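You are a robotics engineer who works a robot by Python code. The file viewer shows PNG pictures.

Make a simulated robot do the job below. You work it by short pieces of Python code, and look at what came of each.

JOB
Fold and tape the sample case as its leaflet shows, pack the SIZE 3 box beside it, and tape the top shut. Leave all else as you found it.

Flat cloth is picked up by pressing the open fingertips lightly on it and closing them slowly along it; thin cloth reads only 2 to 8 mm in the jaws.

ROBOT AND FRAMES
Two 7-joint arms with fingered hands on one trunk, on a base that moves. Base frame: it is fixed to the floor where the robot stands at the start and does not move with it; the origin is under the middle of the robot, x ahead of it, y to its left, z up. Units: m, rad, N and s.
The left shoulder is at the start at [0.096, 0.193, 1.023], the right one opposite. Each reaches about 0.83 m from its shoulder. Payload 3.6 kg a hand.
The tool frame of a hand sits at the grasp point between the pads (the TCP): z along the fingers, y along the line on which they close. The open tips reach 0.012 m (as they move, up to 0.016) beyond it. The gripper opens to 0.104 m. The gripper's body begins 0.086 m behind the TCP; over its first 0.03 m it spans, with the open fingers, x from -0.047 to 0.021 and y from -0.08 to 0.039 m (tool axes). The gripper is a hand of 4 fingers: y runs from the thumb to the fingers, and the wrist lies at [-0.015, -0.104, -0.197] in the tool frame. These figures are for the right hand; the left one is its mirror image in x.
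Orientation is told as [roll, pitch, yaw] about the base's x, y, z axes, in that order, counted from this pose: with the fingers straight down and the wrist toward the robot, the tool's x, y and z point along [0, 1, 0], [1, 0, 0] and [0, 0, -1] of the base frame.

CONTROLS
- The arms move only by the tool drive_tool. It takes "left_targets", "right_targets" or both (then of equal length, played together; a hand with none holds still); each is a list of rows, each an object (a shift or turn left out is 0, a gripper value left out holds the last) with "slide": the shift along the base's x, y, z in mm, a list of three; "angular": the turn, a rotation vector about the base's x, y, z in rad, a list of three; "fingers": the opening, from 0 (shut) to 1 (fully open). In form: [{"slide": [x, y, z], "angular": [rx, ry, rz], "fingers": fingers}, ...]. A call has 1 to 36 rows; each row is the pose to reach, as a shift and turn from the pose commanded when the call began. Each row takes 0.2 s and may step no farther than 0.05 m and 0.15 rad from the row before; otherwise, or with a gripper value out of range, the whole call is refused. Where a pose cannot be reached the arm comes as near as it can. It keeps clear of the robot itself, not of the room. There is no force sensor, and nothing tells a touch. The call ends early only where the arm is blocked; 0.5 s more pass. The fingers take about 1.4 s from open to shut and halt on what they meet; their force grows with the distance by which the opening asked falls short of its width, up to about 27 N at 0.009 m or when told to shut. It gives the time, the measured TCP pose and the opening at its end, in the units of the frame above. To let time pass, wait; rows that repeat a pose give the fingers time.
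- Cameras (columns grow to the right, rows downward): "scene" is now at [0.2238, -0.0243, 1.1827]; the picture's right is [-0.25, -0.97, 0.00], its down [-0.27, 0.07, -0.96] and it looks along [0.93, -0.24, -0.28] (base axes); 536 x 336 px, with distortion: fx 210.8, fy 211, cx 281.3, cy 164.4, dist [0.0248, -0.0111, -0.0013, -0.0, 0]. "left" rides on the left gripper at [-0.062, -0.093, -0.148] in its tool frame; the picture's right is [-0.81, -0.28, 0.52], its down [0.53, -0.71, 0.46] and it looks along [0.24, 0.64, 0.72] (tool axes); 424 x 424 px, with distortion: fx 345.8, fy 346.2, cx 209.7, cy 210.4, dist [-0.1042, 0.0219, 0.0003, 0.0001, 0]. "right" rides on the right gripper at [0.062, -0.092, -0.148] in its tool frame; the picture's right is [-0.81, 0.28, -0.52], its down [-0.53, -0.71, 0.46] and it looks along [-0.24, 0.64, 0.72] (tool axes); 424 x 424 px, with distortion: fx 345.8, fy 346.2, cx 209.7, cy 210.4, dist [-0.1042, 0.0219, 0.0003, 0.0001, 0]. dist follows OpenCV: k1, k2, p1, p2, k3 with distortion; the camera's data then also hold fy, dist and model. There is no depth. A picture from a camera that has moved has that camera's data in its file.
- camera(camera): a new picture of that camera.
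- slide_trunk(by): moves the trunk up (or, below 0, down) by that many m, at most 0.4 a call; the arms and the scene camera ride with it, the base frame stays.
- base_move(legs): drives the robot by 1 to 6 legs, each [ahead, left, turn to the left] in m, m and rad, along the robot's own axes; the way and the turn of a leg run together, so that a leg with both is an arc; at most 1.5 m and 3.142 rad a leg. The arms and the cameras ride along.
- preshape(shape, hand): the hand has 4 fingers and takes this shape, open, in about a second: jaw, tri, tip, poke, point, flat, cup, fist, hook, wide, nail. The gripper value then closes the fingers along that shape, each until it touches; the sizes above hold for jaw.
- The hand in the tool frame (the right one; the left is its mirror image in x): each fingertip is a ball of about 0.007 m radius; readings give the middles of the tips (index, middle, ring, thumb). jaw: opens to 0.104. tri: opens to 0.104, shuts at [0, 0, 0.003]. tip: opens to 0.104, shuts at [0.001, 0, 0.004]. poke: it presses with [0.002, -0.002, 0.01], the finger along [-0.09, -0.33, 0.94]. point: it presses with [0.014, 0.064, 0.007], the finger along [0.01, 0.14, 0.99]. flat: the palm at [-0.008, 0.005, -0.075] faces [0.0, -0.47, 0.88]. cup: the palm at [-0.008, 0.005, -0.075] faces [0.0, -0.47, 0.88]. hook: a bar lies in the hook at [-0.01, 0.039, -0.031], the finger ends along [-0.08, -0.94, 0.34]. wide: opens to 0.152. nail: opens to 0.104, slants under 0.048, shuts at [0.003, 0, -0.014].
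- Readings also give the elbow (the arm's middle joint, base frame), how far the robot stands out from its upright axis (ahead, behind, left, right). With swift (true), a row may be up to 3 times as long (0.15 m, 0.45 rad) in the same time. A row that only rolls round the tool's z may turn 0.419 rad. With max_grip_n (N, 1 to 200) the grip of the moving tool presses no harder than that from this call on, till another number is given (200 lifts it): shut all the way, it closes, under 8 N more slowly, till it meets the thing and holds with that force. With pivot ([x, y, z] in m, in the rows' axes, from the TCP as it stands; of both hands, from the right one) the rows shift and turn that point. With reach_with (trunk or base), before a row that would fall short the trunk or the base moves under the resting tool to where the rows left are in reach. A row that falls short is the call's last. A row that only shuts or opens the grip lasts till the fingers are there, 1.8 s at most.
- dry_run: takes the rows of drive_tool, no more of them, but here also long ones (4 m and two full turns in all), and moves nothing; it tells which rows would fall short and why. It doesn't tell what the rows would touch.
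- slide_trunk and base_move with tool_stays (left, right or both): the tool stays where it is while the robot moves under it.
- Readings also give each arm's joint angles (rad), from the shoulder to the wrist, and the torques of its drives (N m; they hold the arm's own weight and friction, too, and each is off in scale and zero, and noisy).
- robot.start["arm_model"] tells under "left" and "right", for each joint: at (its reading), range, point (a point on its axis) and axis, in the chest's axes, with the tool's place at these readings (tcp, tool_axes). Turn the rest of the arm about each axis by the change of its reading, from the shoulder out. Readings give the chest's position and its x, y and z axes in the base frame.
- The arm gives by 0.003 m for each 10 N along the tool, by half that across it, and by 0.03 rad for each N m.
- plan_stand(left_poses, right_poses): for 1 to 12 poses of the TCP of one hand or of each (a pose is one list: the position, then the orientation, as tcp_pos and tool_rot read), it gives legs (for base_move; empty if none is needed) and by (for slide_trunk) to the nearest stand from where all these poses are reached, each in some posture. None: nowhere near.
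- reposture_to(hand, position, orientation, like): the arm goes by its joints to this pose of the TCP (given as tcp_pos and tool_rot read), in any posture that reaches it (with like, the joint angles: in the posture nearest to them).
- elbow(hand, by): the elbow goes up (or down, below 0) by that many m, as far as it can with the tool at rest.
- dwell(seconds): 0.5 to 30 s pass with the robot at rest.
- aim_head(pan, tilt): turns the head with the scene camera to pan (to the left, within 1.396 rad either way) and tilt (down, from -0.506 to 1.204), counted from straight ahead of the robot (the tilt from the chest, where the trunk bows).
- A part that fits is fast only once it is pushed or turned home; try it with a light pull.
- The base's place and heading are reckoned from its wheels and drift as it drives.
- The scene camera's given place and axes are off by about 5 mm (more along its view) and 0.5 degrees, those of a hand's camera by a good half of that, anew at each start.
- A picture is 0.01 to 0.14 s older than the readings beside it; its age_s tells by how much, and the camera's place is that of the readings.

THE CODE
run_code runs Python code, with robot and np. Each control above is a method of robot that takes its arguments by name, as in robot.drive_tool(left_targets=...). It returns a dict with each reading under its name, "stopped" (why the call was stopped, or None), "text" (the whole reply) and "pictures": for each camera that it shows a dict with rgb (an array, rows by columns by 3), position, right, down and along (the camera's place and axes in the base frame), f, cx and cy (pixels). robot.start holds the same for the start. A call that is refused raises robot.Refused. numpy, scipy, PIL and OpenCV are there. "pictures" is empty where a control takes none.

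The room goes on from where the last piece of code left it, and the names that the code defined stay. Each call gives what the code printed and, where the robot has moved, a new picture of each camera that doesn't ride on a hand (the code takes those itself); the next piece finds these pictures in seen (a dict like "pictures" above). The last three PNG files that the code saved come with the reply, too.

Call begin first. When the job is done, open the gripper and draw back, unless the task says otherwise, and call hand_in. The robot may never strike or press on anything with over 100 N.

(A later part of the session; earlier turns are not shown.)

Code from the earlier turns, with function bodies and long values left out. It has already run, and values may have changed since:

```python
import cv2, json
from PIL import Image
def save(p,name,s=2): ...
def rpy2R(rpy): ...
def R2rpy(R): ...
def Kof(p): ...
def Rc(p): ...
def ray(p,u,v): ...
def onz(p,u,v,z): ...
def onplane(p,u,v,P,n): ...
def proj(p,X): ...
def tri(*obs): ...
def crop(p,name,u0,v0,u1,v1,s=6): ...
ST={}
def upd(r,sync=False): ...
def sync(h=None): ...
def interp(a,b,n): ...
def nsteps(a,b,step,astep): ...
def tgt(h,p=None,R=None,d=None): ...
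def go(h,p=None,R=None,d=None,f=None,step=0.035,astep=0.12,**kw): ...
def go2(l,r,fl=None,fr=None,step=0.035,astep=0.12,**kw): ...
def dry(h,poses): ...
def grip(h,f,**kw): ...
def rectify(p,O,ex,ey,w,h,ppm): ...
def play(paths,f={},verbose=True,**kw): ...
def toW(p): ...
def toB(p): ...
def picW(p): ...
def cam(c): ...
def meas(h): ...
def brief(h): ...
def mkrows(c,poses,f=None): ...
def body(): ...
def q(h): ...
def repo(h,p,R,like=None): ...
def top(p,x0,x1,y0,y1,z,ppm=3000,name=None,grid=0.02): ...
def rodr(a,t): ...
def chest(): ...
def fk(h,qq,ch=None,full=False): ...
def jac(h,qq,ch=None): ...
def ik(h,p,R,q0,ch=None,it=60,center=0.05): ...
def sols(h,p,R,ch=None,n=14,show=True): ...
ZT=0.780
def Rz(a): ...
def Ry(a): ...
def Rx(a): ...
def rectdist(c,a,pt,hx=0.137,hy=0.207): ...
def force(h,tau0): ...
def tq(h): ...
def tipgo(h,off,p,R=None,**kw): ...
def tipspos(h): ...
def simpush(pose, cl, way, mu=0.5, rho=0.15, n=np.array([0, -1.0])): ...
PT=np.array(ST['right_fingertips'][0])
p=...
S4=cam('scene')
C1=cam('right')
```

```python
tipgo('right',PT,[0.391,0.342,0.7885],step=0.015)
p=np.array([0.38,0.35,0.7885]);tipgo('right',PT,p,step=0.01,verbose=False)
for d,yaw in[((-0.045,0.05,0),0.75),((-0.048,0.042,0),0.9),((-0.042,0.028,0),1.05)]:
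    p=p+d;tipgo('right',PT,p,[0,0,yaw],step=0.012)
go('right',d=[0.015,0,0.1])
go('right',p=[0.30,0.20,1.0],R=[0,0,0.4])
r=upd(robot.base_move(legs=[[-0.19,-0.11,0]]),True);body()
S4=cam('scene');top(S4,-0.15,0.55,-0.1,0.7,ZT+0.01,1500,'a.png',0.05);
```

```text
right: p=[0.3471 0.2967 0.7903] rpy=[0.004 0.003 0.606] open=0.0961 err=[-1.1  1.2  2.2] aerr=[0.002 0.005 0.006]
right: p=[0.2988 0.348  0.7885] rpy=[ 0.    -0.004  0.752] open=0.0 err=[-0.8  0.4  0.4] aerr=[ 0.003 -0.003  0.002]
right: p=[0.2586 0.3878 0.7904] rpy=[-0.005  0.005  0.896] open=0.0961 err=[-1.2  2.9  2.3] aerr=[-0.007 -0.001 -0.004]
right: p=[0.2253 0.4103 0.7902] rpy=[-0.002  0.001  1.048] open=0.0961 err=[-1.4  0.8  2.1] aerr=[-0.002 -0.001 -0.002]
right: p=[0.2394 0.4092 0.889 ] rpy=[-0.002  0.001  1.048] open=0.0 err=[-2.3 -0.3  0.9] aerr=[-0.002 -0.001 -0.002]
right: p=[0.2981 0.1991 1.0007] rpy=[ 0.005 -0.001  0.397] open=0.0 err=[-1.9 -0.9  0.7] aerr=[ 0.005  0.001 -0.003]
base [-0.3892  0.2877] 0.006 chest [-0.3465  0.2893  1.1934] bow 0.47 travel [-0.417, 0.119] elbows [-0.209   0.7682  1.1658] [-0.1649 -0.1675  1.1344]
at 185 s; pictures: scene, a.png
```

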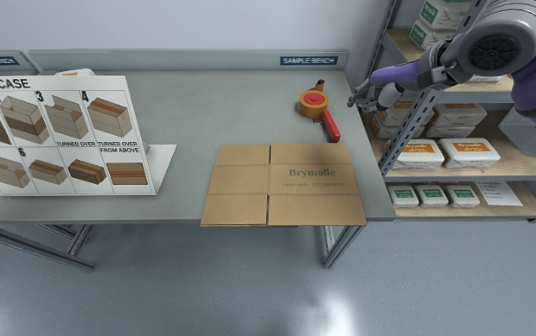

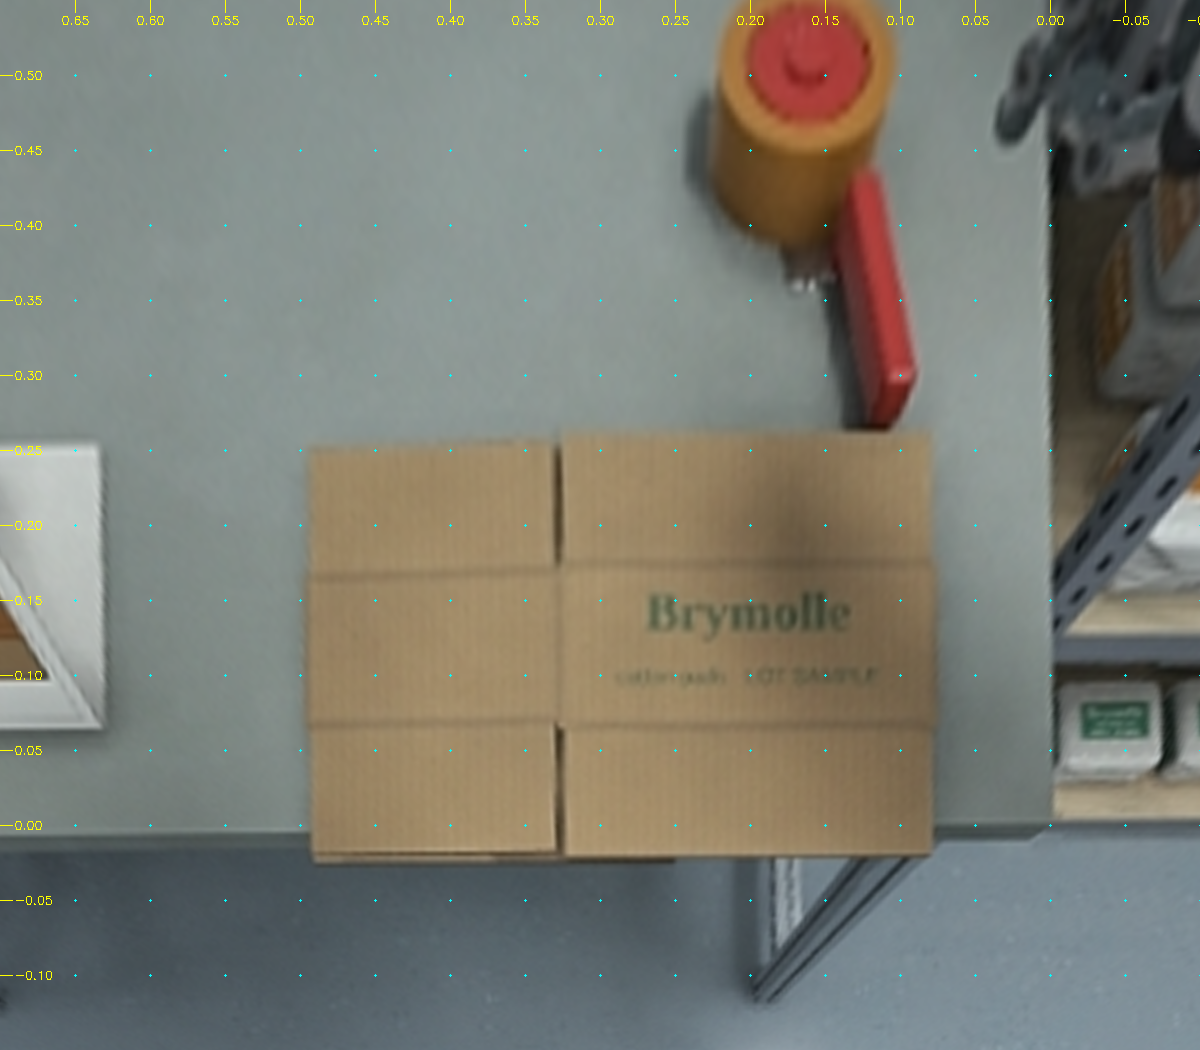

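```python
upd(robot.preshape(shape='tip',hand='right'));upd(robot.preshape(shape='tip',hand='left'))
go('left',p=[0.10,0.52,1.02],R=[-0.2,0,0],f=0.62)
go2(tgt('left',[0.10,0.525,0.87],[-0.45,0,0]),tgt('right',[0.10,0.045,0.87],[0.15,0,0]),0.62,0.62)
body();q('left');q('right');print(ST['left_fingertips'],ST['right_fingertips'])
C1=cam('left');C2=cam('right')
Image.fromarray(np.hstack([top(C1,-0.04,0.32,0.38,0.58,0.788,2800),top(C2,-0.04,0.32,0.0,0.2,0.794,2800)])).save('a.png')
```

```text
left: p=[0.1024 0.5186 1.0214] rpy=[-0.202 -0.002 -0.003] open=0.0639 err=[ 2.4 -1.4  1.4] aerr=[-0.002 -0.002 -0.003]
left: p=[0.101  0.5255 0.8707] rpy=[-0.451 -0.001 -0.002] open=0.0639 err=[1.  0.5 0.7] aerr=[-0.001 -0.001 -0.002]
right: p=[0.1007 0.0442 0.8713] rpy=[0.151 0.002 0.002] open=0.065 err=[ 0.7 -0.8  1.3] aerr=[0.001 0.002 0.002]
base [-0.3895  0.2876] 0.006 chest [-0.3476  0.2876  1.1935] bow 0.47 travel [-0.417, 0.119] elbows [-0.2655  0.7472  1.0337] [-0.2212 -0.1873  1.1027]
left [0.712, 1.061, -0.408, 1.955, 1.065, -0.874, 0.682] [10.32, 12.71, 5.86, 2.28, 0.1, 0.93, -0.06]
right [1.292, 1.218, -1.112, 2.058, 0.799, -0.942, 1.018] [9.3, 6.14, 6.63, 2.16, -0.55, 0.61, 0.06]
[[-0.0011, 0.039, 0.0041], [0.0094, -0.0041, -0.0467], [0.0249, -0.0076, -0.0558], [0.0002, -0.0397, 0.0024]] [[-0.0004, 0.0398, 0.0041], [-0.0088, -0.004, -0.0466], [-0.0252, -0.0069, -0.0553], [0.0005, -0.0397, 0.0027]]
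at 192 s; pictures: scene, a.png
```

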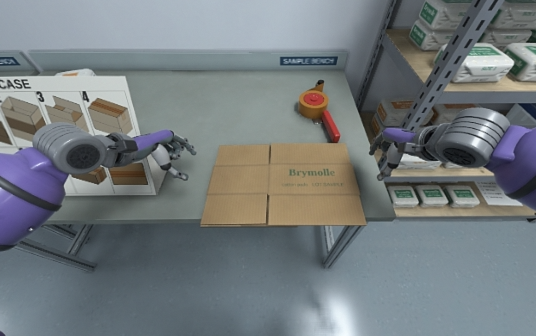

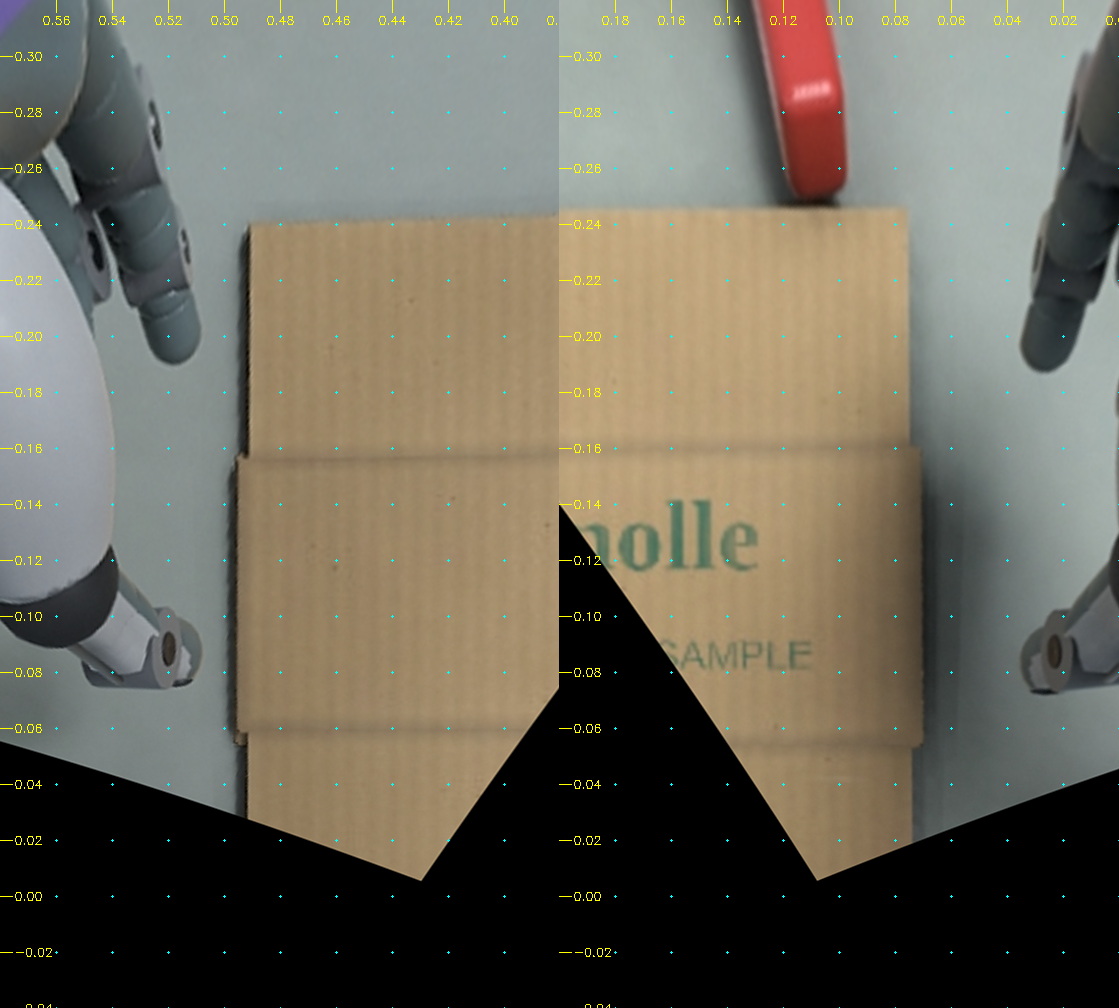

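```python
TP=np.array([0,0,0.0033])
def at(h,off,p,R=None):
    _,R=tgt(h,None,R);return np.array(p,float)-R@np.array(off),R
go2(at('left',TP,[0.107,0.514,0.81]),at('right',TP,[0.107,0.052,0.81]),0.55,0.55)
go2(at('left',TP,[0.107,0.514,0.787]),at('right',TP,[0.107,0.052,0.7875]),step=0.008)
tl,tr=tq('left'),tq('right');print(tipspos('left'),tipspos('right'))
for yl,yr in[(0.505,0.061),(0.502,0.0635),(0.500,0.0655)]:
    go2(at('left',TP,[0.107,yl,0.787]),at('right',TP,[0.107,yr,0.7875]),step=0.004)
    print(force('left',tl),force('right',tr),tipspos('left')[[0,3],1],tipspos('right')[[0,3],1])
C1=cam('left');C2=cam('right')
def two(a,b,name,s=2): Image.fromarray(cv2.resize(np.hstack([a['rgb'],b['rgb']]),None,fx=s,fy=s,interpolation=cv2.INTER_CUBIC)).save(name)
two(C1,C2,'a.png',1.6)
```

```text
left: p=[0.1053 0.5163 0.814 ] rpy=[-0.449  0.001 -0.002] open=0.0552 err=[-1.7  0.9  1. ] aerr=[ 0.001  0.001 -0.002]
right: p=[0.1071 0.0489 0.8125] rpy=[ 0.151  0.005 -0.003] open=0.0565 err=[ 0.1 -2.6 -0.8] aerr=[ 0.001  0.005 -0.003]
left: p=[0.1071 0.5171 0.7917] rpy=[-0.451 -0.001 -0.   ] open=0.0554 err=[0.1 1.7 1.7] aerr=[-0.001 -0.001 -0.   ]
right: p=[0.1067 0.05   0.7921] rpy=[ 0.151  0.005 -0.003] open=0.0561 err=[-0.3 -1.5  1.3] aerr=[ 0.001  0.005 -0.003]
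[[0.1421 0.5159 0.7876]
 [0.103  0.5459 0.8296]
 [0.1002 0.5632 0.8302]
 [0.0698 0.5149 0.7899]] [[0.1426 0.051  0.7886]
 [0.1029 0.0343 0.8369]
 [0.1002 0.0176 0.8437]
 [0.0693 0.0508 0.7892]]
left: p=[0.1078 0.5073 0.7931] rpy=[-0.452  0.004 -0.001] open=0.0572 err=[0.8 0.9 3.1] aerr=[-0.002  0.004 -0.001]
right: p=[0.1079 0.0601 0.7916] rpy=[ 0.151  0.003 -0.003] open=0.0561 err=[ 0.9 -0.4  0.8] aerr=[ 0.001  0.003 -0.003]
[-2.0478  2.3817  1.8986] [ 0.9002  0.2569 -1.4607] [0.5061 0.5072] [0.0612 0.0609]
left: p=[0.1081 0.504  0.7928] rpy=[-0.452  0.004 -0.001] open=0.0567 err=[1.1 0.6 2.8] aerr=[-0.002  0.004 -0.001]
right: p=[0.1084 0.0626 0.792 ] rpy=[ 0.151  0.005 -0.003] open=0.0561 err=[ 1.4 -0.4  1.2] aerr=[ 0.001  0.005 -0.003]
[ 0.4694  1.2358 -0.2543] [ 0.535  -0.5287  1.2633] [0.5028 0.503 ] [0.0636 0.062 ]
left: p=[0.1076 0.5034 0.7921] rpy=[-0.452  0.004 -0.003] open=0.0568 err=[0.6 2.  2.1] aerr=[-0.002  0.004 -0.003]
right: p=[0.107  0.065  0.7918] rpy=[ 0.149  0.006 -0.003] open=0.0574 err=[ 0. -0.  1.] aerr=[-0.001  0.006 -0.003]
[-0.141   1.486   0.2193] [-0.1521 -0.5098 -0.1642] [0.5021 0.5024] [0.066  0.0656]
at 196 s; pictures: scene, a.png
```

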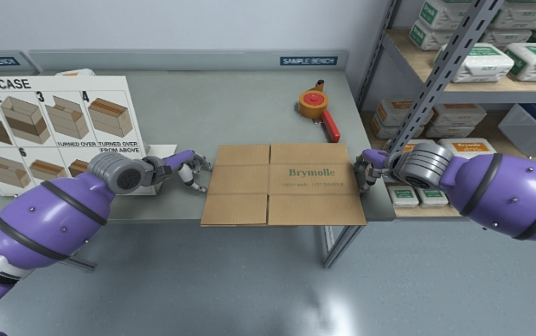

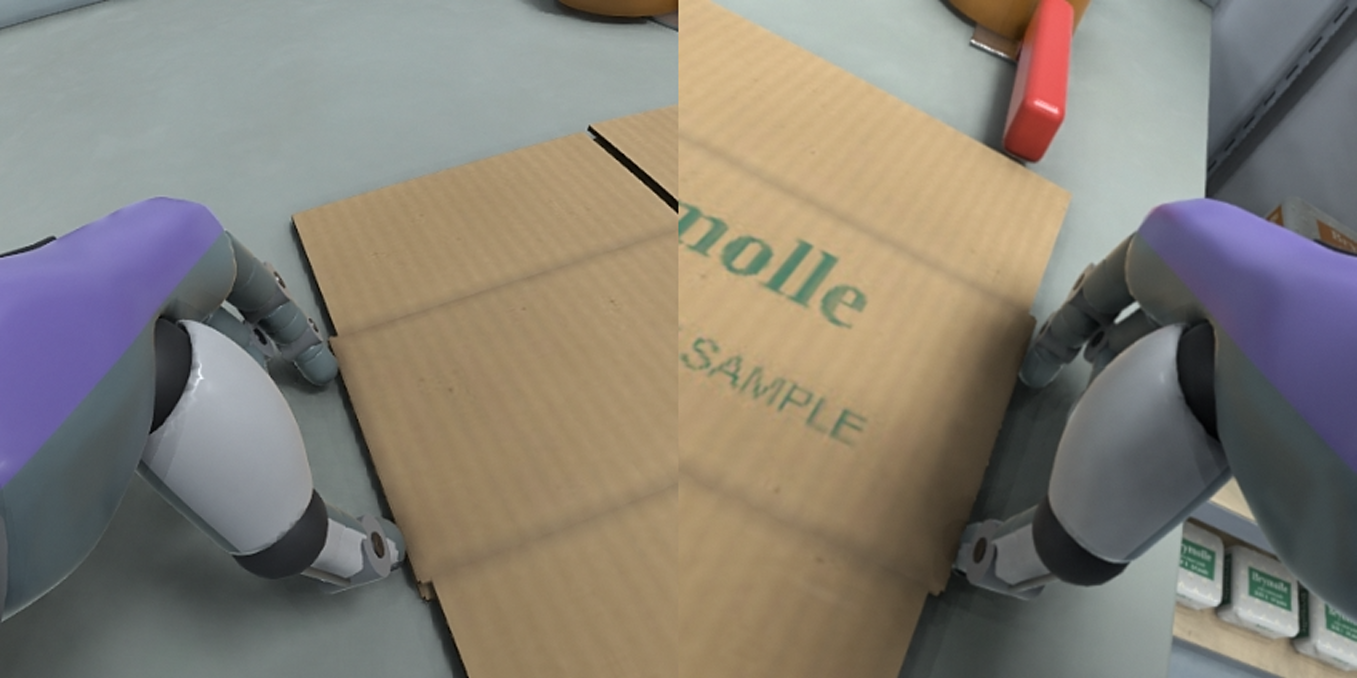

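```python
for yl,yr in[(0.498,0.067),(0.4965,0.0685),(0.495,0.070)]:
    go2(at('left',TP,[0.107,yl,0.786]),at('right',TP,[0.107,yr,0.7875]),step=0.004)
    print(force('left',tl),force('right',tr),tipspos('left')[[0,3],1],tipspos('right')[[0,3],1])
C1=cam('left');C2=cam('right');two(C1,C2,'a.png',1.6)
```

```text
left: p=[0.1088 0.5019 0.7918] rpy=[-0.449  0.002 -0.001] open=0.0568 err=[1.8 2.5 2.8] aerr=[ 0.001  0.002 -0.001]
right: p=[0.1056 0.0673 0.7916] rpy=[ 0.149  0.005 -0.003] open=0.0573 err=[-1.4  0.8  0.8] aerr=[-0.001  0.005 -0.003]
[-0.9629  2.8029  0.79  ] [-0.6609 -1.1671  0.2243] [0.5007 0.5008] [0.0683 0.0678]
left: p=[0.1089 0.5003 0.7941] rpy=[-0.447  0.002 -0.001] open=0.0586 err=[1.9 2.4 5.1] aerr=[ 0.003  0.002 -0.001]
right: p=[0.1068 0.0672 0.7926] rpy=[ 0.149  0.005 -0.003] open=0.0573 err=[-0.2 -0.8  1.8] aerr=[-0.001  0.005 -0.003]
[-1.4409  5.7327  3.7523] [ 0.203  -2.6655  0.0527] [0.4991 0.4994] [0.0682 0.0669]
left: p=[0.108  0.5005 0.7919] rpy=[-0.447  0.001 -0.001] open=0.0563 err=[1.  4.1 2.9] aerr=[ 0.003  0.001 -0.001]
right: p=[0.1067 0.0674 0.7927] rpy=[ 0.149  0.004 -0.005] open=0.0569 err=[-0.3 -2.1  1.9] aerr=[-0.001  0.004 -0.005]
[-2.7392  6.6779  3.3025] [-0.1088 -4.1913 -0.9341] [0.5    0.5006] [0.0683 0.0672]
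at 198 s; pictures: scene, a.png
```

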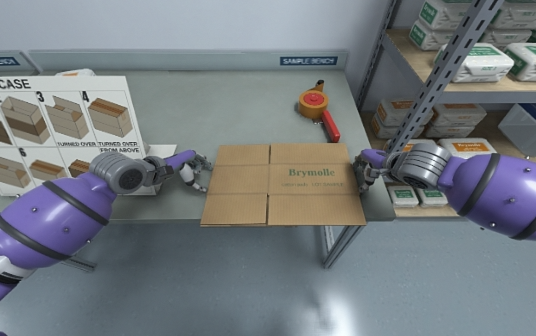

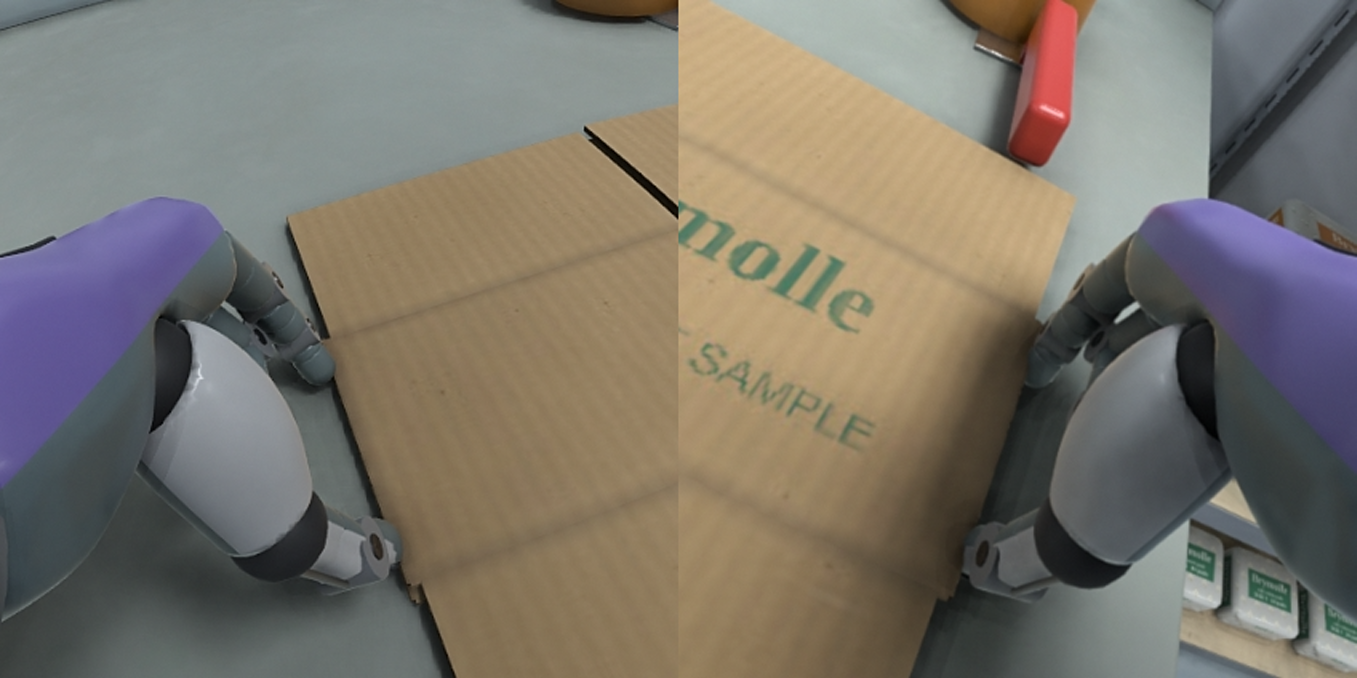

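```python
go2(at('left',TP,[0.095,0.495,0.7865]),at('right',TP,[0.095,0.071,0.788]),step=0.004)
Wd=0.168
def arc(th,y0=0.072,x=0.095): return np.array([x,y0+Wd*(1-np.cos(th)),0.781+Wd*np.sin(th)])
for th in np.radians([7,12,18]):
    tipgo('right',TP,arc(th),step=0.005)
    print(force('right',tr),tipspos('right')[[0,3]])
C1=cam('left');C2=cam('right');two(C1,C2,'a.png',1.6)
```

```text
left: p=[0.0952 0.4986 0.7942] rpy=[-0.447  0.001 -0.003] open=0.0431 err=[0.2 2.2 4.7] aerr=[ 0.003  0.001 -0.003]
right: p=[0.0957 0.0683 0.7919] rpy=[ 0.148  0.001 -0.011] open=0.0444 err=[ 0.7 -2.2  0.6] aerr=[-0.002  0.001 -0.011]
right: p=[0.0957 0.0691 0.8047] rpy=[ 0.148  0.001 -0.011] open=0.0527 err=[ 0.7 -3.6 -0. ] aerr=[-0.002  0.001 -0.011]
[ 1.4915 -6.0178 -2.0792] [[0.1299 0.0678 0.8006]
 [0.0617 0.0684 0.8015]]
right: p=[0.0944 0.0718 0.8198] rpy=[ 0.146  0.001 -0.011] open=0.0528 err=[-0.6 -3.4  0.6] aerr=[-0.004  0.001 -0.011]
[ 1.2292 -6.7677 -1.4307] [[0.1286 0.0705 0.8157]
 [0.0604 0.071  0.8166]]
right: p=[0.0943 0.075  0.8365] rpy=[ 0.148  0.001 -0.011] open=0.0532 err=[-0.7 -4.7  0.3] aerr=[-0.002  0.001 -0.011]
[ 1.3675 -6.4331 -1.5459] [[0.1284 0.0728 0.8325]
 [0.0603 0.0743 0.8333]]
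at 203 s; pictures: scene, a.png
```

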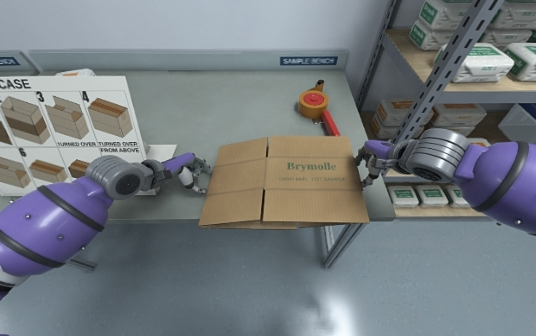

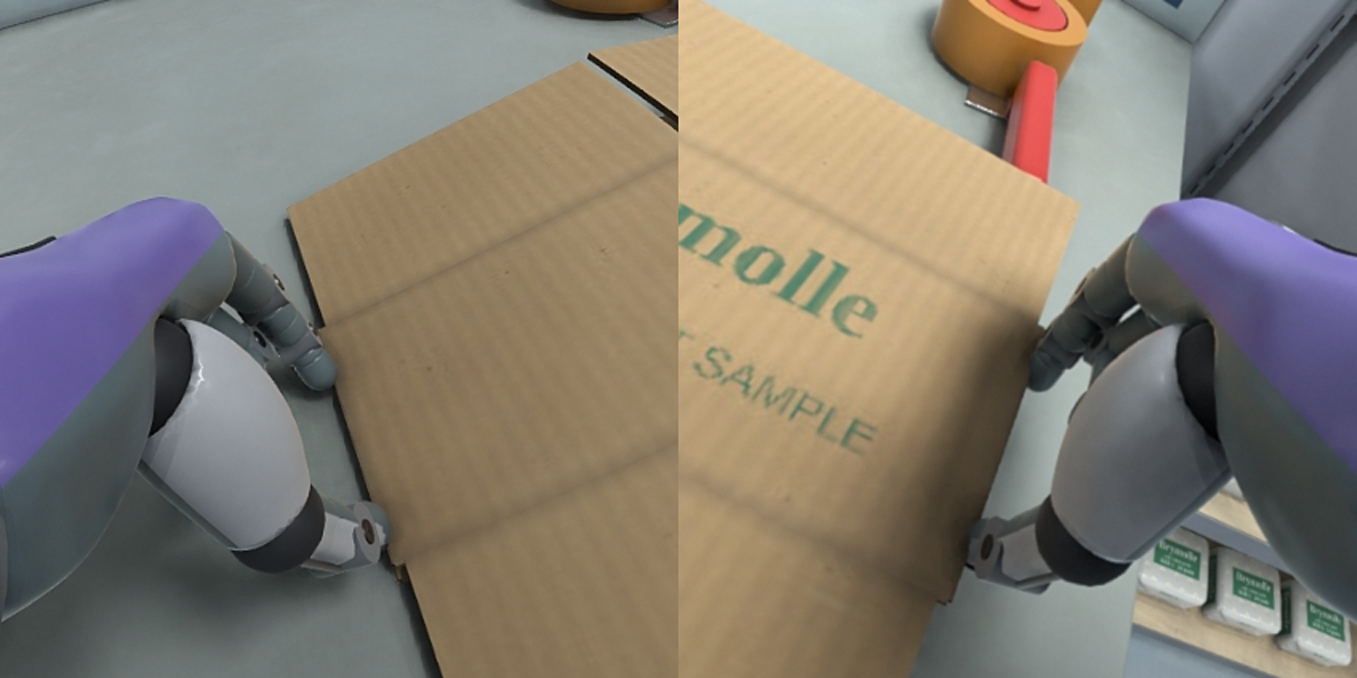

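```python
for th in np.radians([26,35,45,55,65]):
    tipgo('right',TP,arc(th,0.070)+[0,0,-0.002],step=0.008)
    print(force('right',tr),force('left',tl))
C1=cam('left');C2=cam('right');two(C1,C2,'a.png',1.6)
```

```text
right: p=[0.0955 0.0839 0.8572] rpy=[ 0.148 -0.001 -0.011] open=0.053 err=[ 0.5 -2.7  1.3] aerr=[-0.002 -0.001 -0.011]
[ 0.0238 -6.9843  0.1593] [0.3894 6.8755 3.3687]
right: p=[0.0953 0.0971 0.8816] rpy=[ 0.148 -0.001 -0.011] open=0.0535 err=[ 0.3 -2.8  3. ] aerr=[-0.002 -0.001 -0.011]
[ 1.3802 -6.2755 -0.2802] [-0.7293  7.3545  4.085 ]
right: p=[0.0959 0.1156 0.9058] rpy=[ 0.148 -0.003 -0.014] open=0.0541 err=[ 0.9 -3.1  4.7] aerr=[-0.002 -0.003 -0.014]
[ 0.6435 -9.9422  4.533 ] [-0.2832  7.5855  3.1706]
right: p=[0.0954 0.1389 0.9253] rpy=[ 0.148 -0.005 -0.011] open=0.0537 err=[ 0.4 -2.3  5.4] aerr=[-0.002 -0.005 -0.011]
[-0.9116 -9.1313  7.023 ] [-2.19    8.7246  4.6396]
right: p=[0.095  0.166  0.9375] rpy=[ 0.152  0.001 -0.004] open=0.0549 err=[-0.  -0.5  3. ] aerr=[ 0.002  0.001 -0.004]
[-0.6635 -3.2967 -0.4459] [-1.8705  6.1309  5.046 ]
at 209 s; pictures: scene, a.png
```

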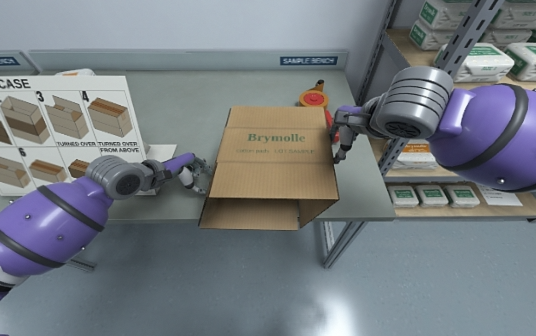

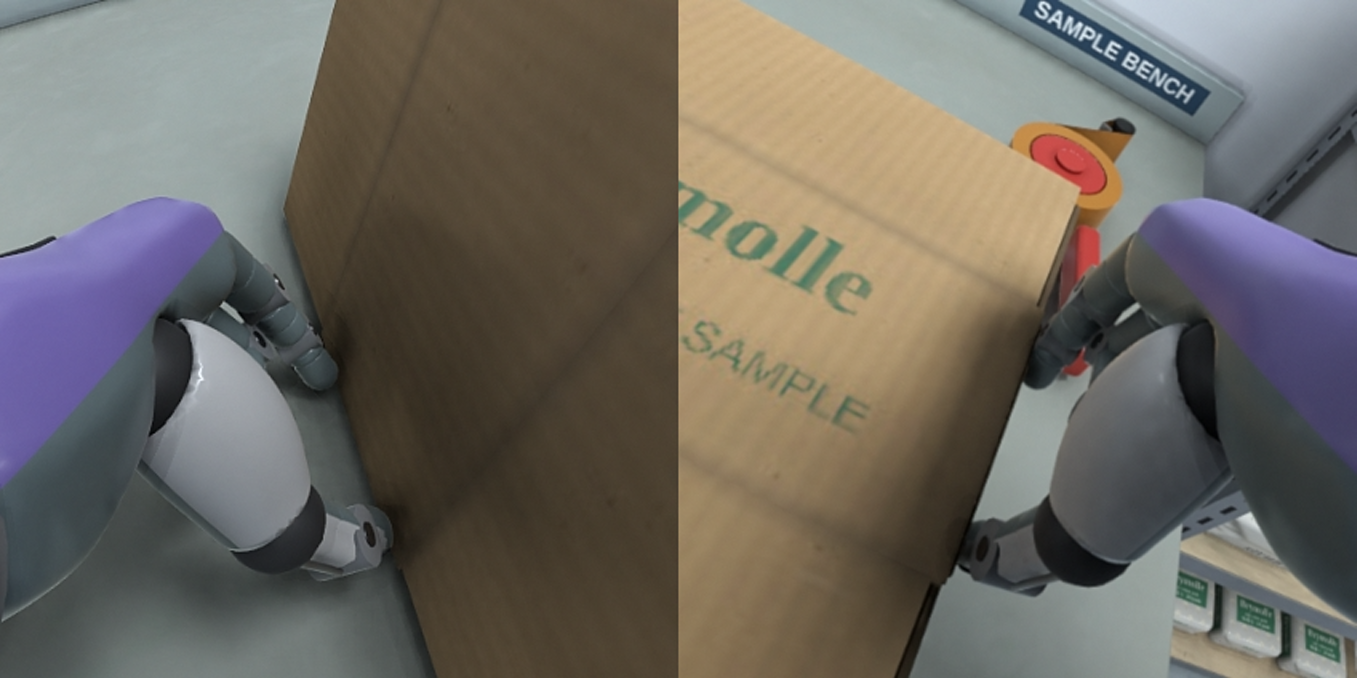

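```python
tipgo('left',TP,[0.095,0.498,0.803],[-0.78,0,0],astep=0.06);print(force('left',tl),tipspos('left'));body()
for th in np.radians([75,85,92]):
    tipgo('right',TP,arc(th,0.068)+[0,0,-0.008],step=0.008)
    print(force('right',tr))
Sa=cam('scene')
C1=cam('left');C2=cam('right');two(C1,C2,'a.png',1.6)
tipgo('right',TP,arc(np.radians(78),0.068)+[0,0,-0.008],step=0.008)
Sb=cam('scene')
def zoom(p,u0,v0,u1,v1,s=4): return cv2.resize(p['rgb'][v0:v1,u0:u1],None,fx=s,fy=s,interpolation=cv2.INTER_CUBIC)
Image.fromarray(np.hstack([zoom(x,160,80,350,250) for x in(Sa,Sb)])).save('b.png')
```

```text
left: p=[0.0964 0.5004 0.8059] rpy=[-0.779  0.002 -0.003] open=0.053 err=[1.4 0.1 0.6] aerr=[ 0.001  0.002 -0.003]
[ 2.9045 -1.0247 -7.4449] [[0.1302 0.498  0.8029]
 [0.0927 0.5411 0.8346]
 [0.0893 0.5575 0.8277]
 [0.0616 0.4986 0.8032]]
base [-0.3895  0.2876] 0.006 chest [-0.3476  0.2898  1.1924] bow 0.47 travel [-0.417, 0.119] elbows [-0.2778  0.7283  0.9986] [-0.1418 -0.1313  1.0829]
right: p=[0.0961 0.1918 0.9402] rpy=[ 0.152  0.003 -0.004] open=0.0553 err=[ 1.1 -0.2  1.7] aerr=[ 0.002  0.003 -0.004]
[-1.0852 -2.6397 -0.125 ]
right: p=[0.0951 0.2201 0.9457] rpy=[ 0.152  0.003 -0.004] open=0.0557 err=[ 0.1 -0.7  2.1] aerr=[ 0.002  0.003 -0.004]
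[ 0.0226 -2.3293 -2.57  ]
right: p=[0.0938 0.2402 0.9457] rpy=[ 0.152  0.003 -0.003] open=0.0554 err=[-1.2 -1.2  1.5] aerr=[ 0.002  0.003 -0.003]
[-0.8172 -3.3582 -2.8042]
right: p=[0.0937 0.1999 0.942 ] rpy=[ 0.151  0.004 -0.004] open=0.0564 err=[-1.3 -0.6  1.4] aerr=[ 0.001  0.004 -0.004]
at 215 s; pictures: scene, a.png, b.png
```

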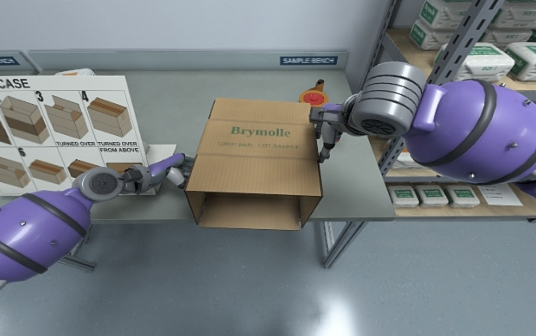

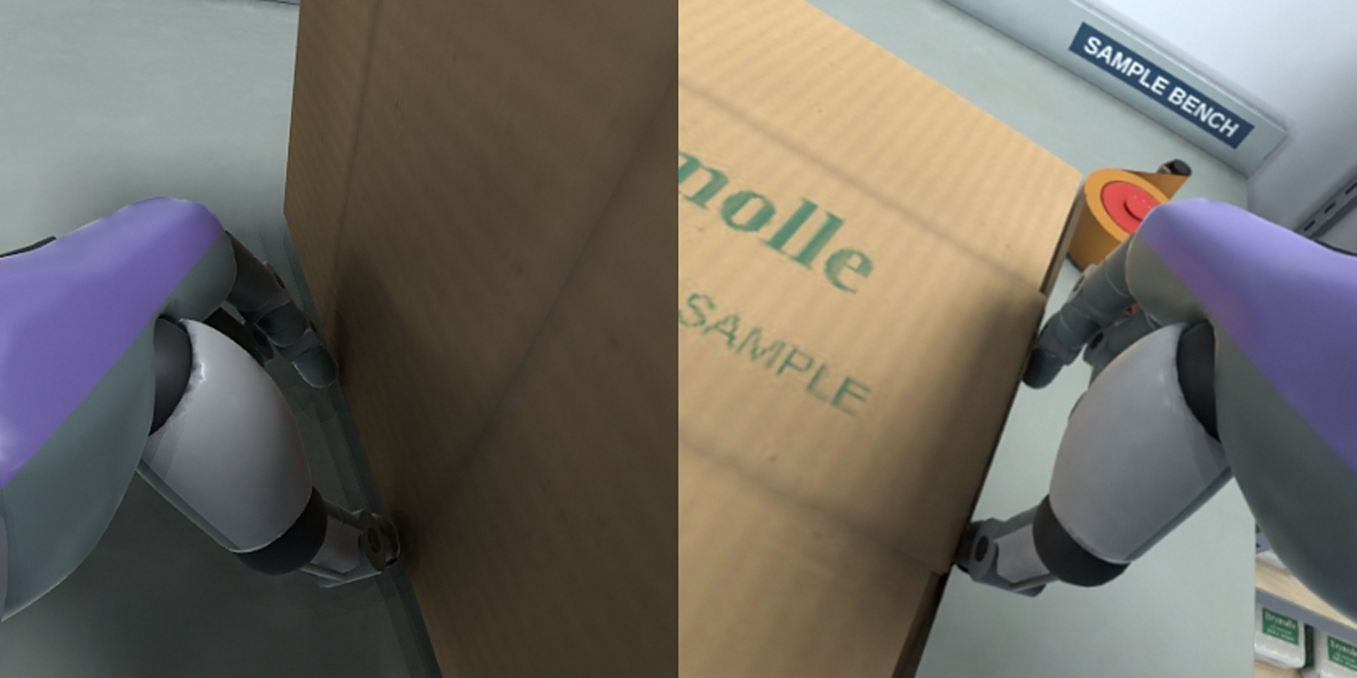

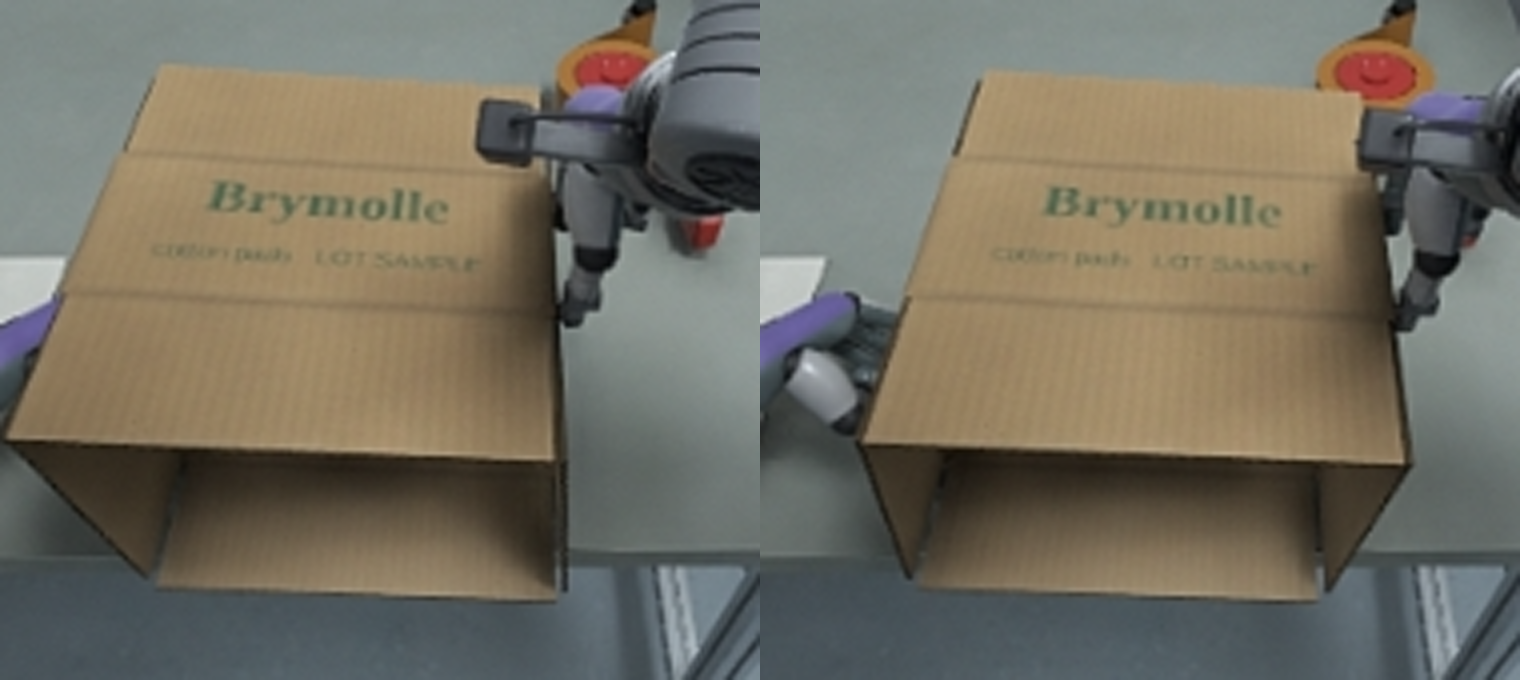

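```python
ims=[]
for th in np.radians([66,54]):
    tipgo('right',TP,arc(th,0.066)+[0,0,-0.008],step=0.008);print(force('right',tr))
    ims.append(cam('scene'))
upd(robot.dwell(seconds=3));ims.append(cam('scene'))
Image.fromarray(np.hstack([zoom(x,160,80,370,250,2.5) for x in ims])).save('b.png')
```

```text
right: p=[0.0947 0.1656 0.9297] rpy=[ 0.151  0.002 -0.006] open=0.0566 err=[-0.3  0.4 -0. ] aerr=[ 0.001  0.002 -0.006]
[-1.2647 -1.4684 -0.4322]
right: p=[0.0935 0.1357 0.9114] rpy=[ 0.151  0.002 -0.004] open=0.0566 err=[-1.5  0.9 -0.8] aerr=[ 0.001  0.002 -0.004]
[-2.5197 -1.1898  1.2508]
at 221 s; pictures: scene, b.png
```

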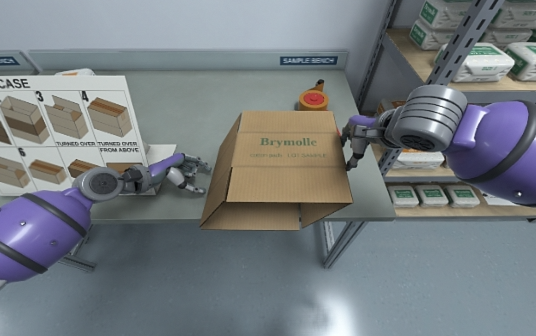

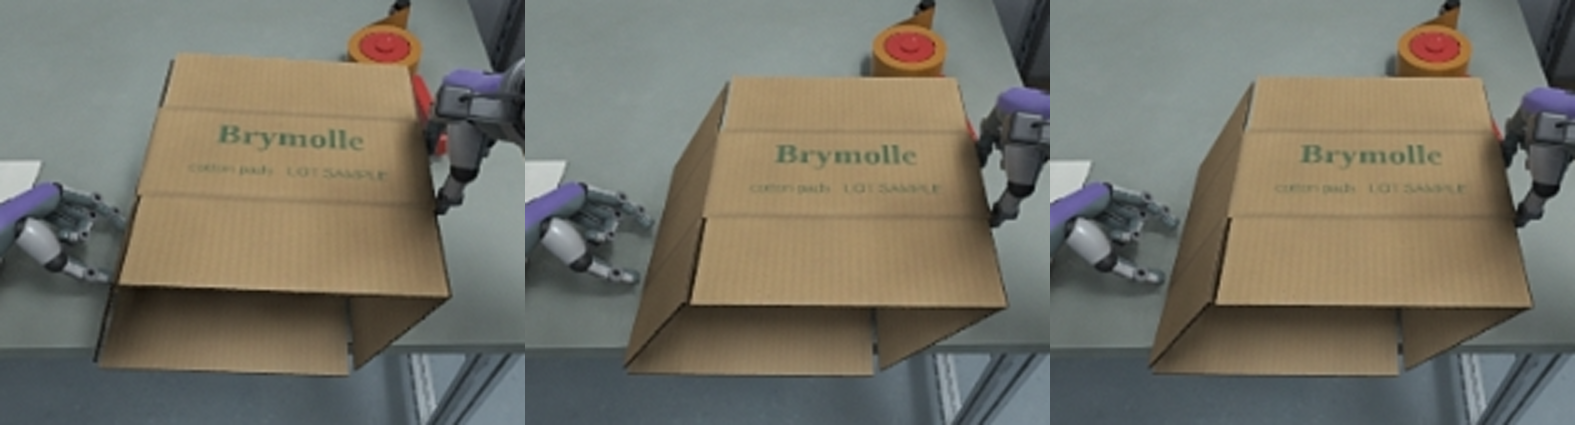

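```python
def front(p,x,y0,y1,z0,z1,ppm=3000,name=None,grid=0.02):
    im=rectify(p,[x,y1,z1],[0,-1,0],[0,0,-1],y1-y0,z1-z0,ppm).copy()
    for z in np.arange(np.ceil(z0/grid),z1/grid)*grid:
        v=int(round((z1-z)*ppm));cv2.putText(im,'%.2f'%z,(2,v+4),0,0.4,(255,255,0),1)
        for y in np.arange(np.ceil(y0/grid),y1/grid)*grid: cv2.circle(im,(int(round((y1-y)*ppm)),v),1,(0,255,255),-1)
    for y in np.arange(np.ceil(y0/grid),y1/grid)*grid:
        u=int(round((y1-y)*ppm));cv2.putText(im,'%.2f'%y,(u-14,14),0,0.4,(255,255,0),1)
    if name: Image.fromarray(im).save(name)
    return im
Sa=cam('scene')
go('right',d=[0,-0.02,-0.012],step=0.005)
Sb=cam('scene')
Image.fromarray(np.vstack([front(x,-0.032,0.06,0.56,0.76,0.98,2200) for x in(Sa,Sb)])).save('b.png')
```

```text
right: p=[0.0945 0.1141 0.9013] rpy=[ 0.151  0.004 -0.006] open=0.0566 err=[-0.5 -0.7  1.1] aerr=[ 0.001  0.004 -0.006]
at 222 s; pictures: scene, b.png
```

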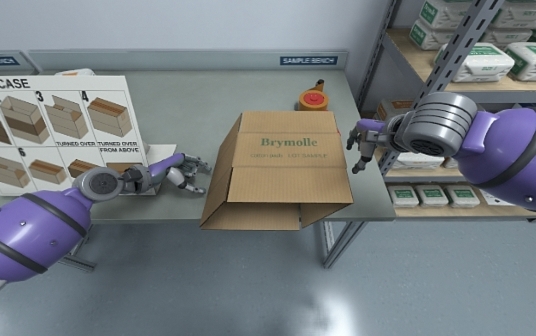

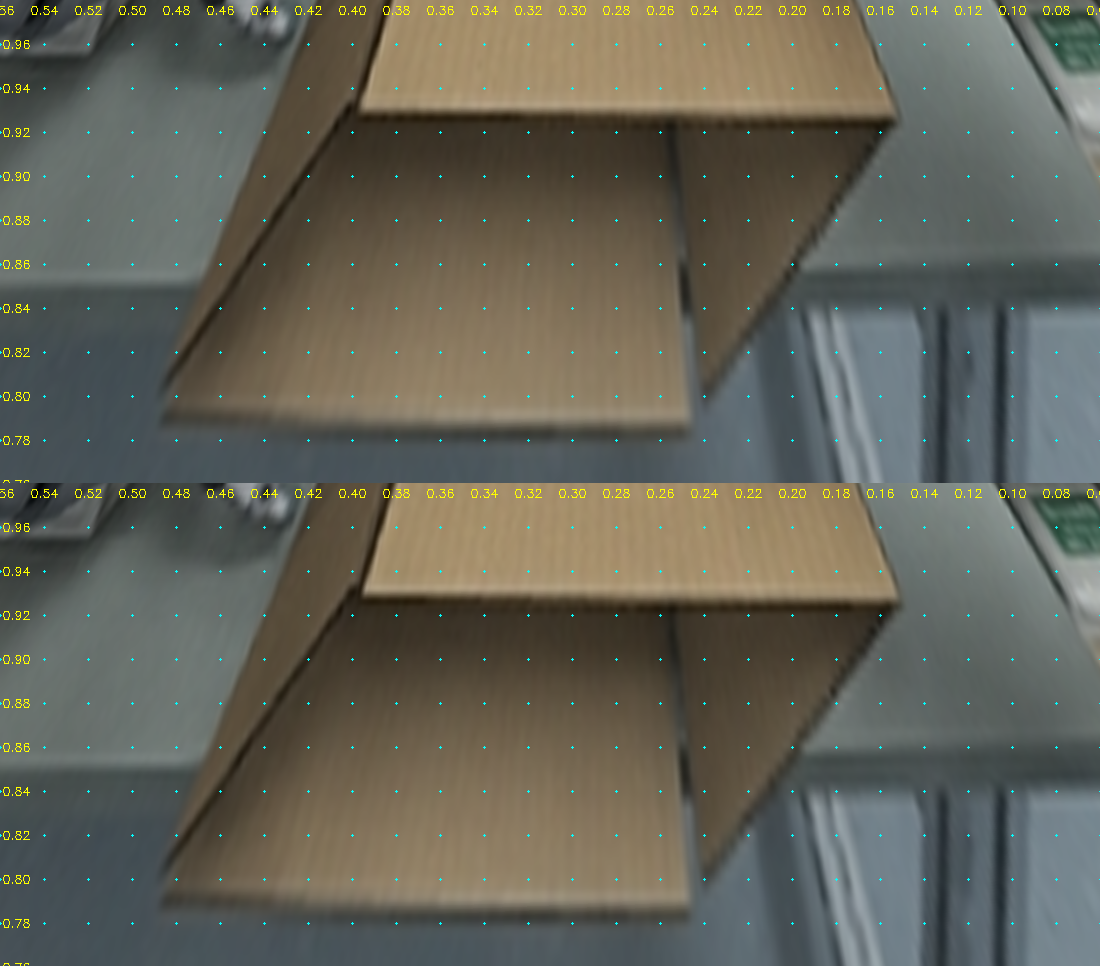

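```python
go2(tgt('left',[0.06,0.55,0.93],[-0.3,0,-0.2]),tgt('right',[0.12,0.09,0.98]))
r=upd(robot.base_move(legs=[[-0.10,0,0]]),True);body()
upd(robot.preshape(shape='flat',hand='left'));print(ST['left_fingertips'])
FL=np.array(ST['left_fingertips'][1])
for yaw in(-0.5,): sols('left',*at('left',FL,[0.02,0.365,0.80],[0,0.1,yaw]))
tipgo('left',FL,[-0.08,0.44,0.87],[0,0.1,-0.45]);body();q('left')
Sb=cam('scene');front(Sb,-0.032,0.06,0.56,0.76,0.98,2200,'b.png');
```

```text
left: p=[0.0603 0.5526 0.9281] rpy=[-0.3   -0.002 -0.201] open=0.0565 err=[ 0.3  2.6 -1.9] aerr=[-0.    -0.002 -0.001]
right: p=[0.1196 0.0896 0.9814] rpy=[ 0.151  0.004 -0.004] open=0.0566 err=[-0.4 -0.4  1.4] aerr=[ 0.001  0.004 -0.004]
base [-0.4941  0.2904] 0.003 chest [-0.4448  0.2888  1.1934] bow 0.47 travel [-0.416, 0.12] elbows [-0.3785  0.7809  1.1113] [-0.2718 -0.1668  1.1172]
[[-0.0112, 0.0937, -0.0218], [0.0111, 0.101, -0.0137], [0.0318, 0.0884, -0.0157], [-0.0459, 0.0543, -0.0456]]
[ 0.49  0.15 -0.18  2.14  0.29 -1.59 -0.19] 0.37 elbow [-0.39  0.52  0.88]
[ 0.77  0.7  -0.7   2.14  0.54 -1.32  0.41] 0.37 elbow [-0.33  0.67  0.95]
[ 1.08  0.88 -1.1   2.14  0.59 -1.16  0.67] 0.37 elbow [-0.29  0.71  1.01]
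[ 1.52  0.94 -1.62  2.14  0.6  -0.99  0.95] 0.37 elbow [-0.25  0.72  1.08]
[ 1.19  0.91 -1.24  2.14 -2.54  1.11 -2.39] 0.32 elbow [-0.28  0.71  1.03]
[-0.95  2.45  0.69  2.14  0.43 -0.71  1.59] 0.12 elbow [-0.18  0.67  1.2 ]
NOTE ['left hand out of reach, approached as far as the arm can: row 4 (row 4: joint 4 at its end (1 is at the shoulder); short by 0.004 m and 0.0 rad)']
STOPPED None
left: p=[-0.1481  0.4904  0.8761] rpy=[-0.06  0.07 -0.4 ] open=0.0001 err=[28.4 16.1  9.6] aerr=[-0.067 -0.003  0.055]
base [-0.4945  0.2904] 0.003 chest [-0.4444  0.2887  1.1933] bow 0.47 travel [-0.416, 0.12] elbows [-0.3937  0.7797  1.1033] [-0.2744 -0.1694  1.1175]
left [0.574, 1.339, -0.497, 2.515, 0.798, -1.051, 0.733] [7.18, 12.19, 4.94, 1.62, 0.01, 0.75, -0.18]
at 228 s; pictures: scene, b.png
```

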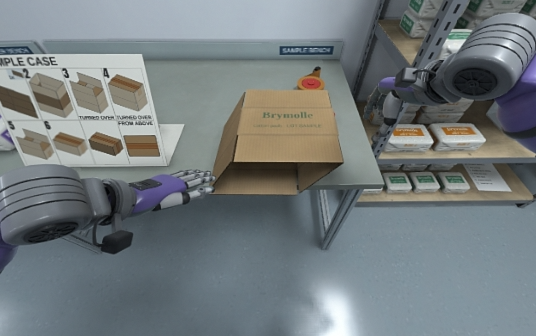

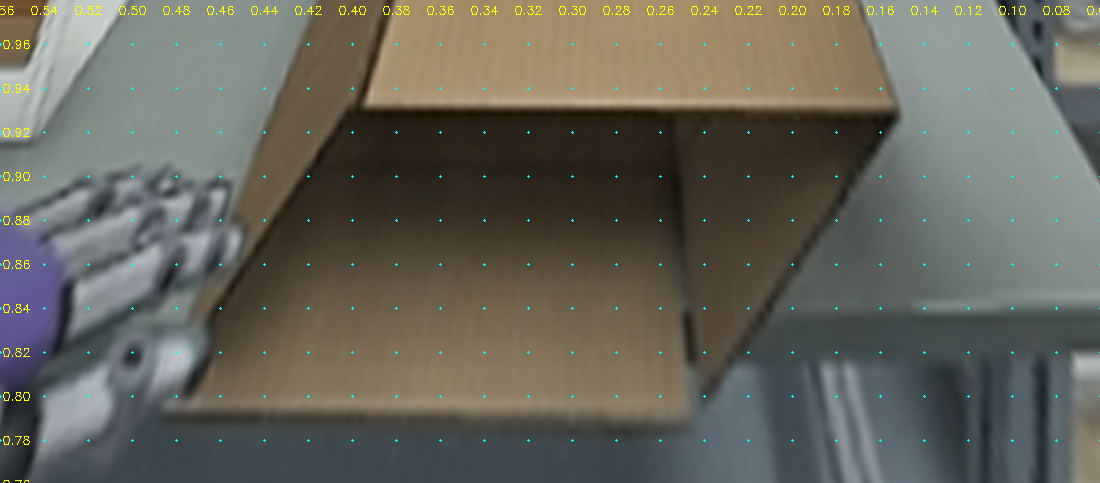

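```python
print(tipspos('left'))
tipgo('left',FL,[-0.06,0.375,0.815],[0,0.1,-0.35],step=0.02)
tipgo('left',FL,[0.025,0.35,0.805],step=0.02);tl=tq('left')
tipgo('left',FL,[0.025,0.35,0.785],step=0.005);print(force('left',tl),tipspos('left'));body()
go('right',p=[0.09,0.11,0.92],R=[0.15,0,0]);body()
C1=cam('left');C2=cam('right');two(C1,C2,'a.png',1.6)
```

```text
[[-0.0622  0.4426  0.8935]
 [-0.0448  0.4602  0.8871]
 [-0.0443  0.4829  0.8908]
 [-0.1072  0.4331  0.9207]]
left: p=[-0.1558  0.3989  0.8162] rpy=[ 0.     0.106 -0.353] open=0.0001 err=[ 3.7 -0.6  4.7] aerr=[ 0.002  0.006 -0.003]
left: p=[-0.0721  0.3744  0.8048] rpy=[-0.003  0.108 -0.356] open=0.0001 err=[ 2.3 -0.1  3.3] aerr=[-0.     0.009 -0.006]
left: p=[-0.0719  0.3753  0.7839] rpy=[-0.001  0.107 -0.355] open=0.0001 err=[2.6 0.8 2.4] aerr=[ 0.001  0.007 -0.005]
[0.1157 0.5471 0.7454] [[ 0.016   0.3299  0.797 ]
 [ 0.0327  0.3486  0.7917]
 [ 0.0323  0.371   0.7968]
 [-0.0286  0.3167  0.8245]]
base [-0.4945  0.2904] 0.003 chest [-0.4445  0.2875  1.194 ] bow 0.47 travel [-0.416, 0.12] elbows [-0.3154  0.6484  0.9458] [-0.2744 -0.1694  1.1175]
right: p=[0.0912 0.1117 0.9193] rpy=[ 0.153  0.005 -0.006] open=0.0566 err=[ 1.2  1.7 -0.7] aerr=[ 0.003  0.005 -0.006]
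base [-0.4945  0.2904] 0.003 chest [-0.4444  0.2876  1.194 ] bow 0.47 travel [-0.416, 0.12] elbows [-0.3154  0.6484  0.9458] [-0.2293 -0.1231  1.0839]
at 233 s; pictures: scene, a.png
```

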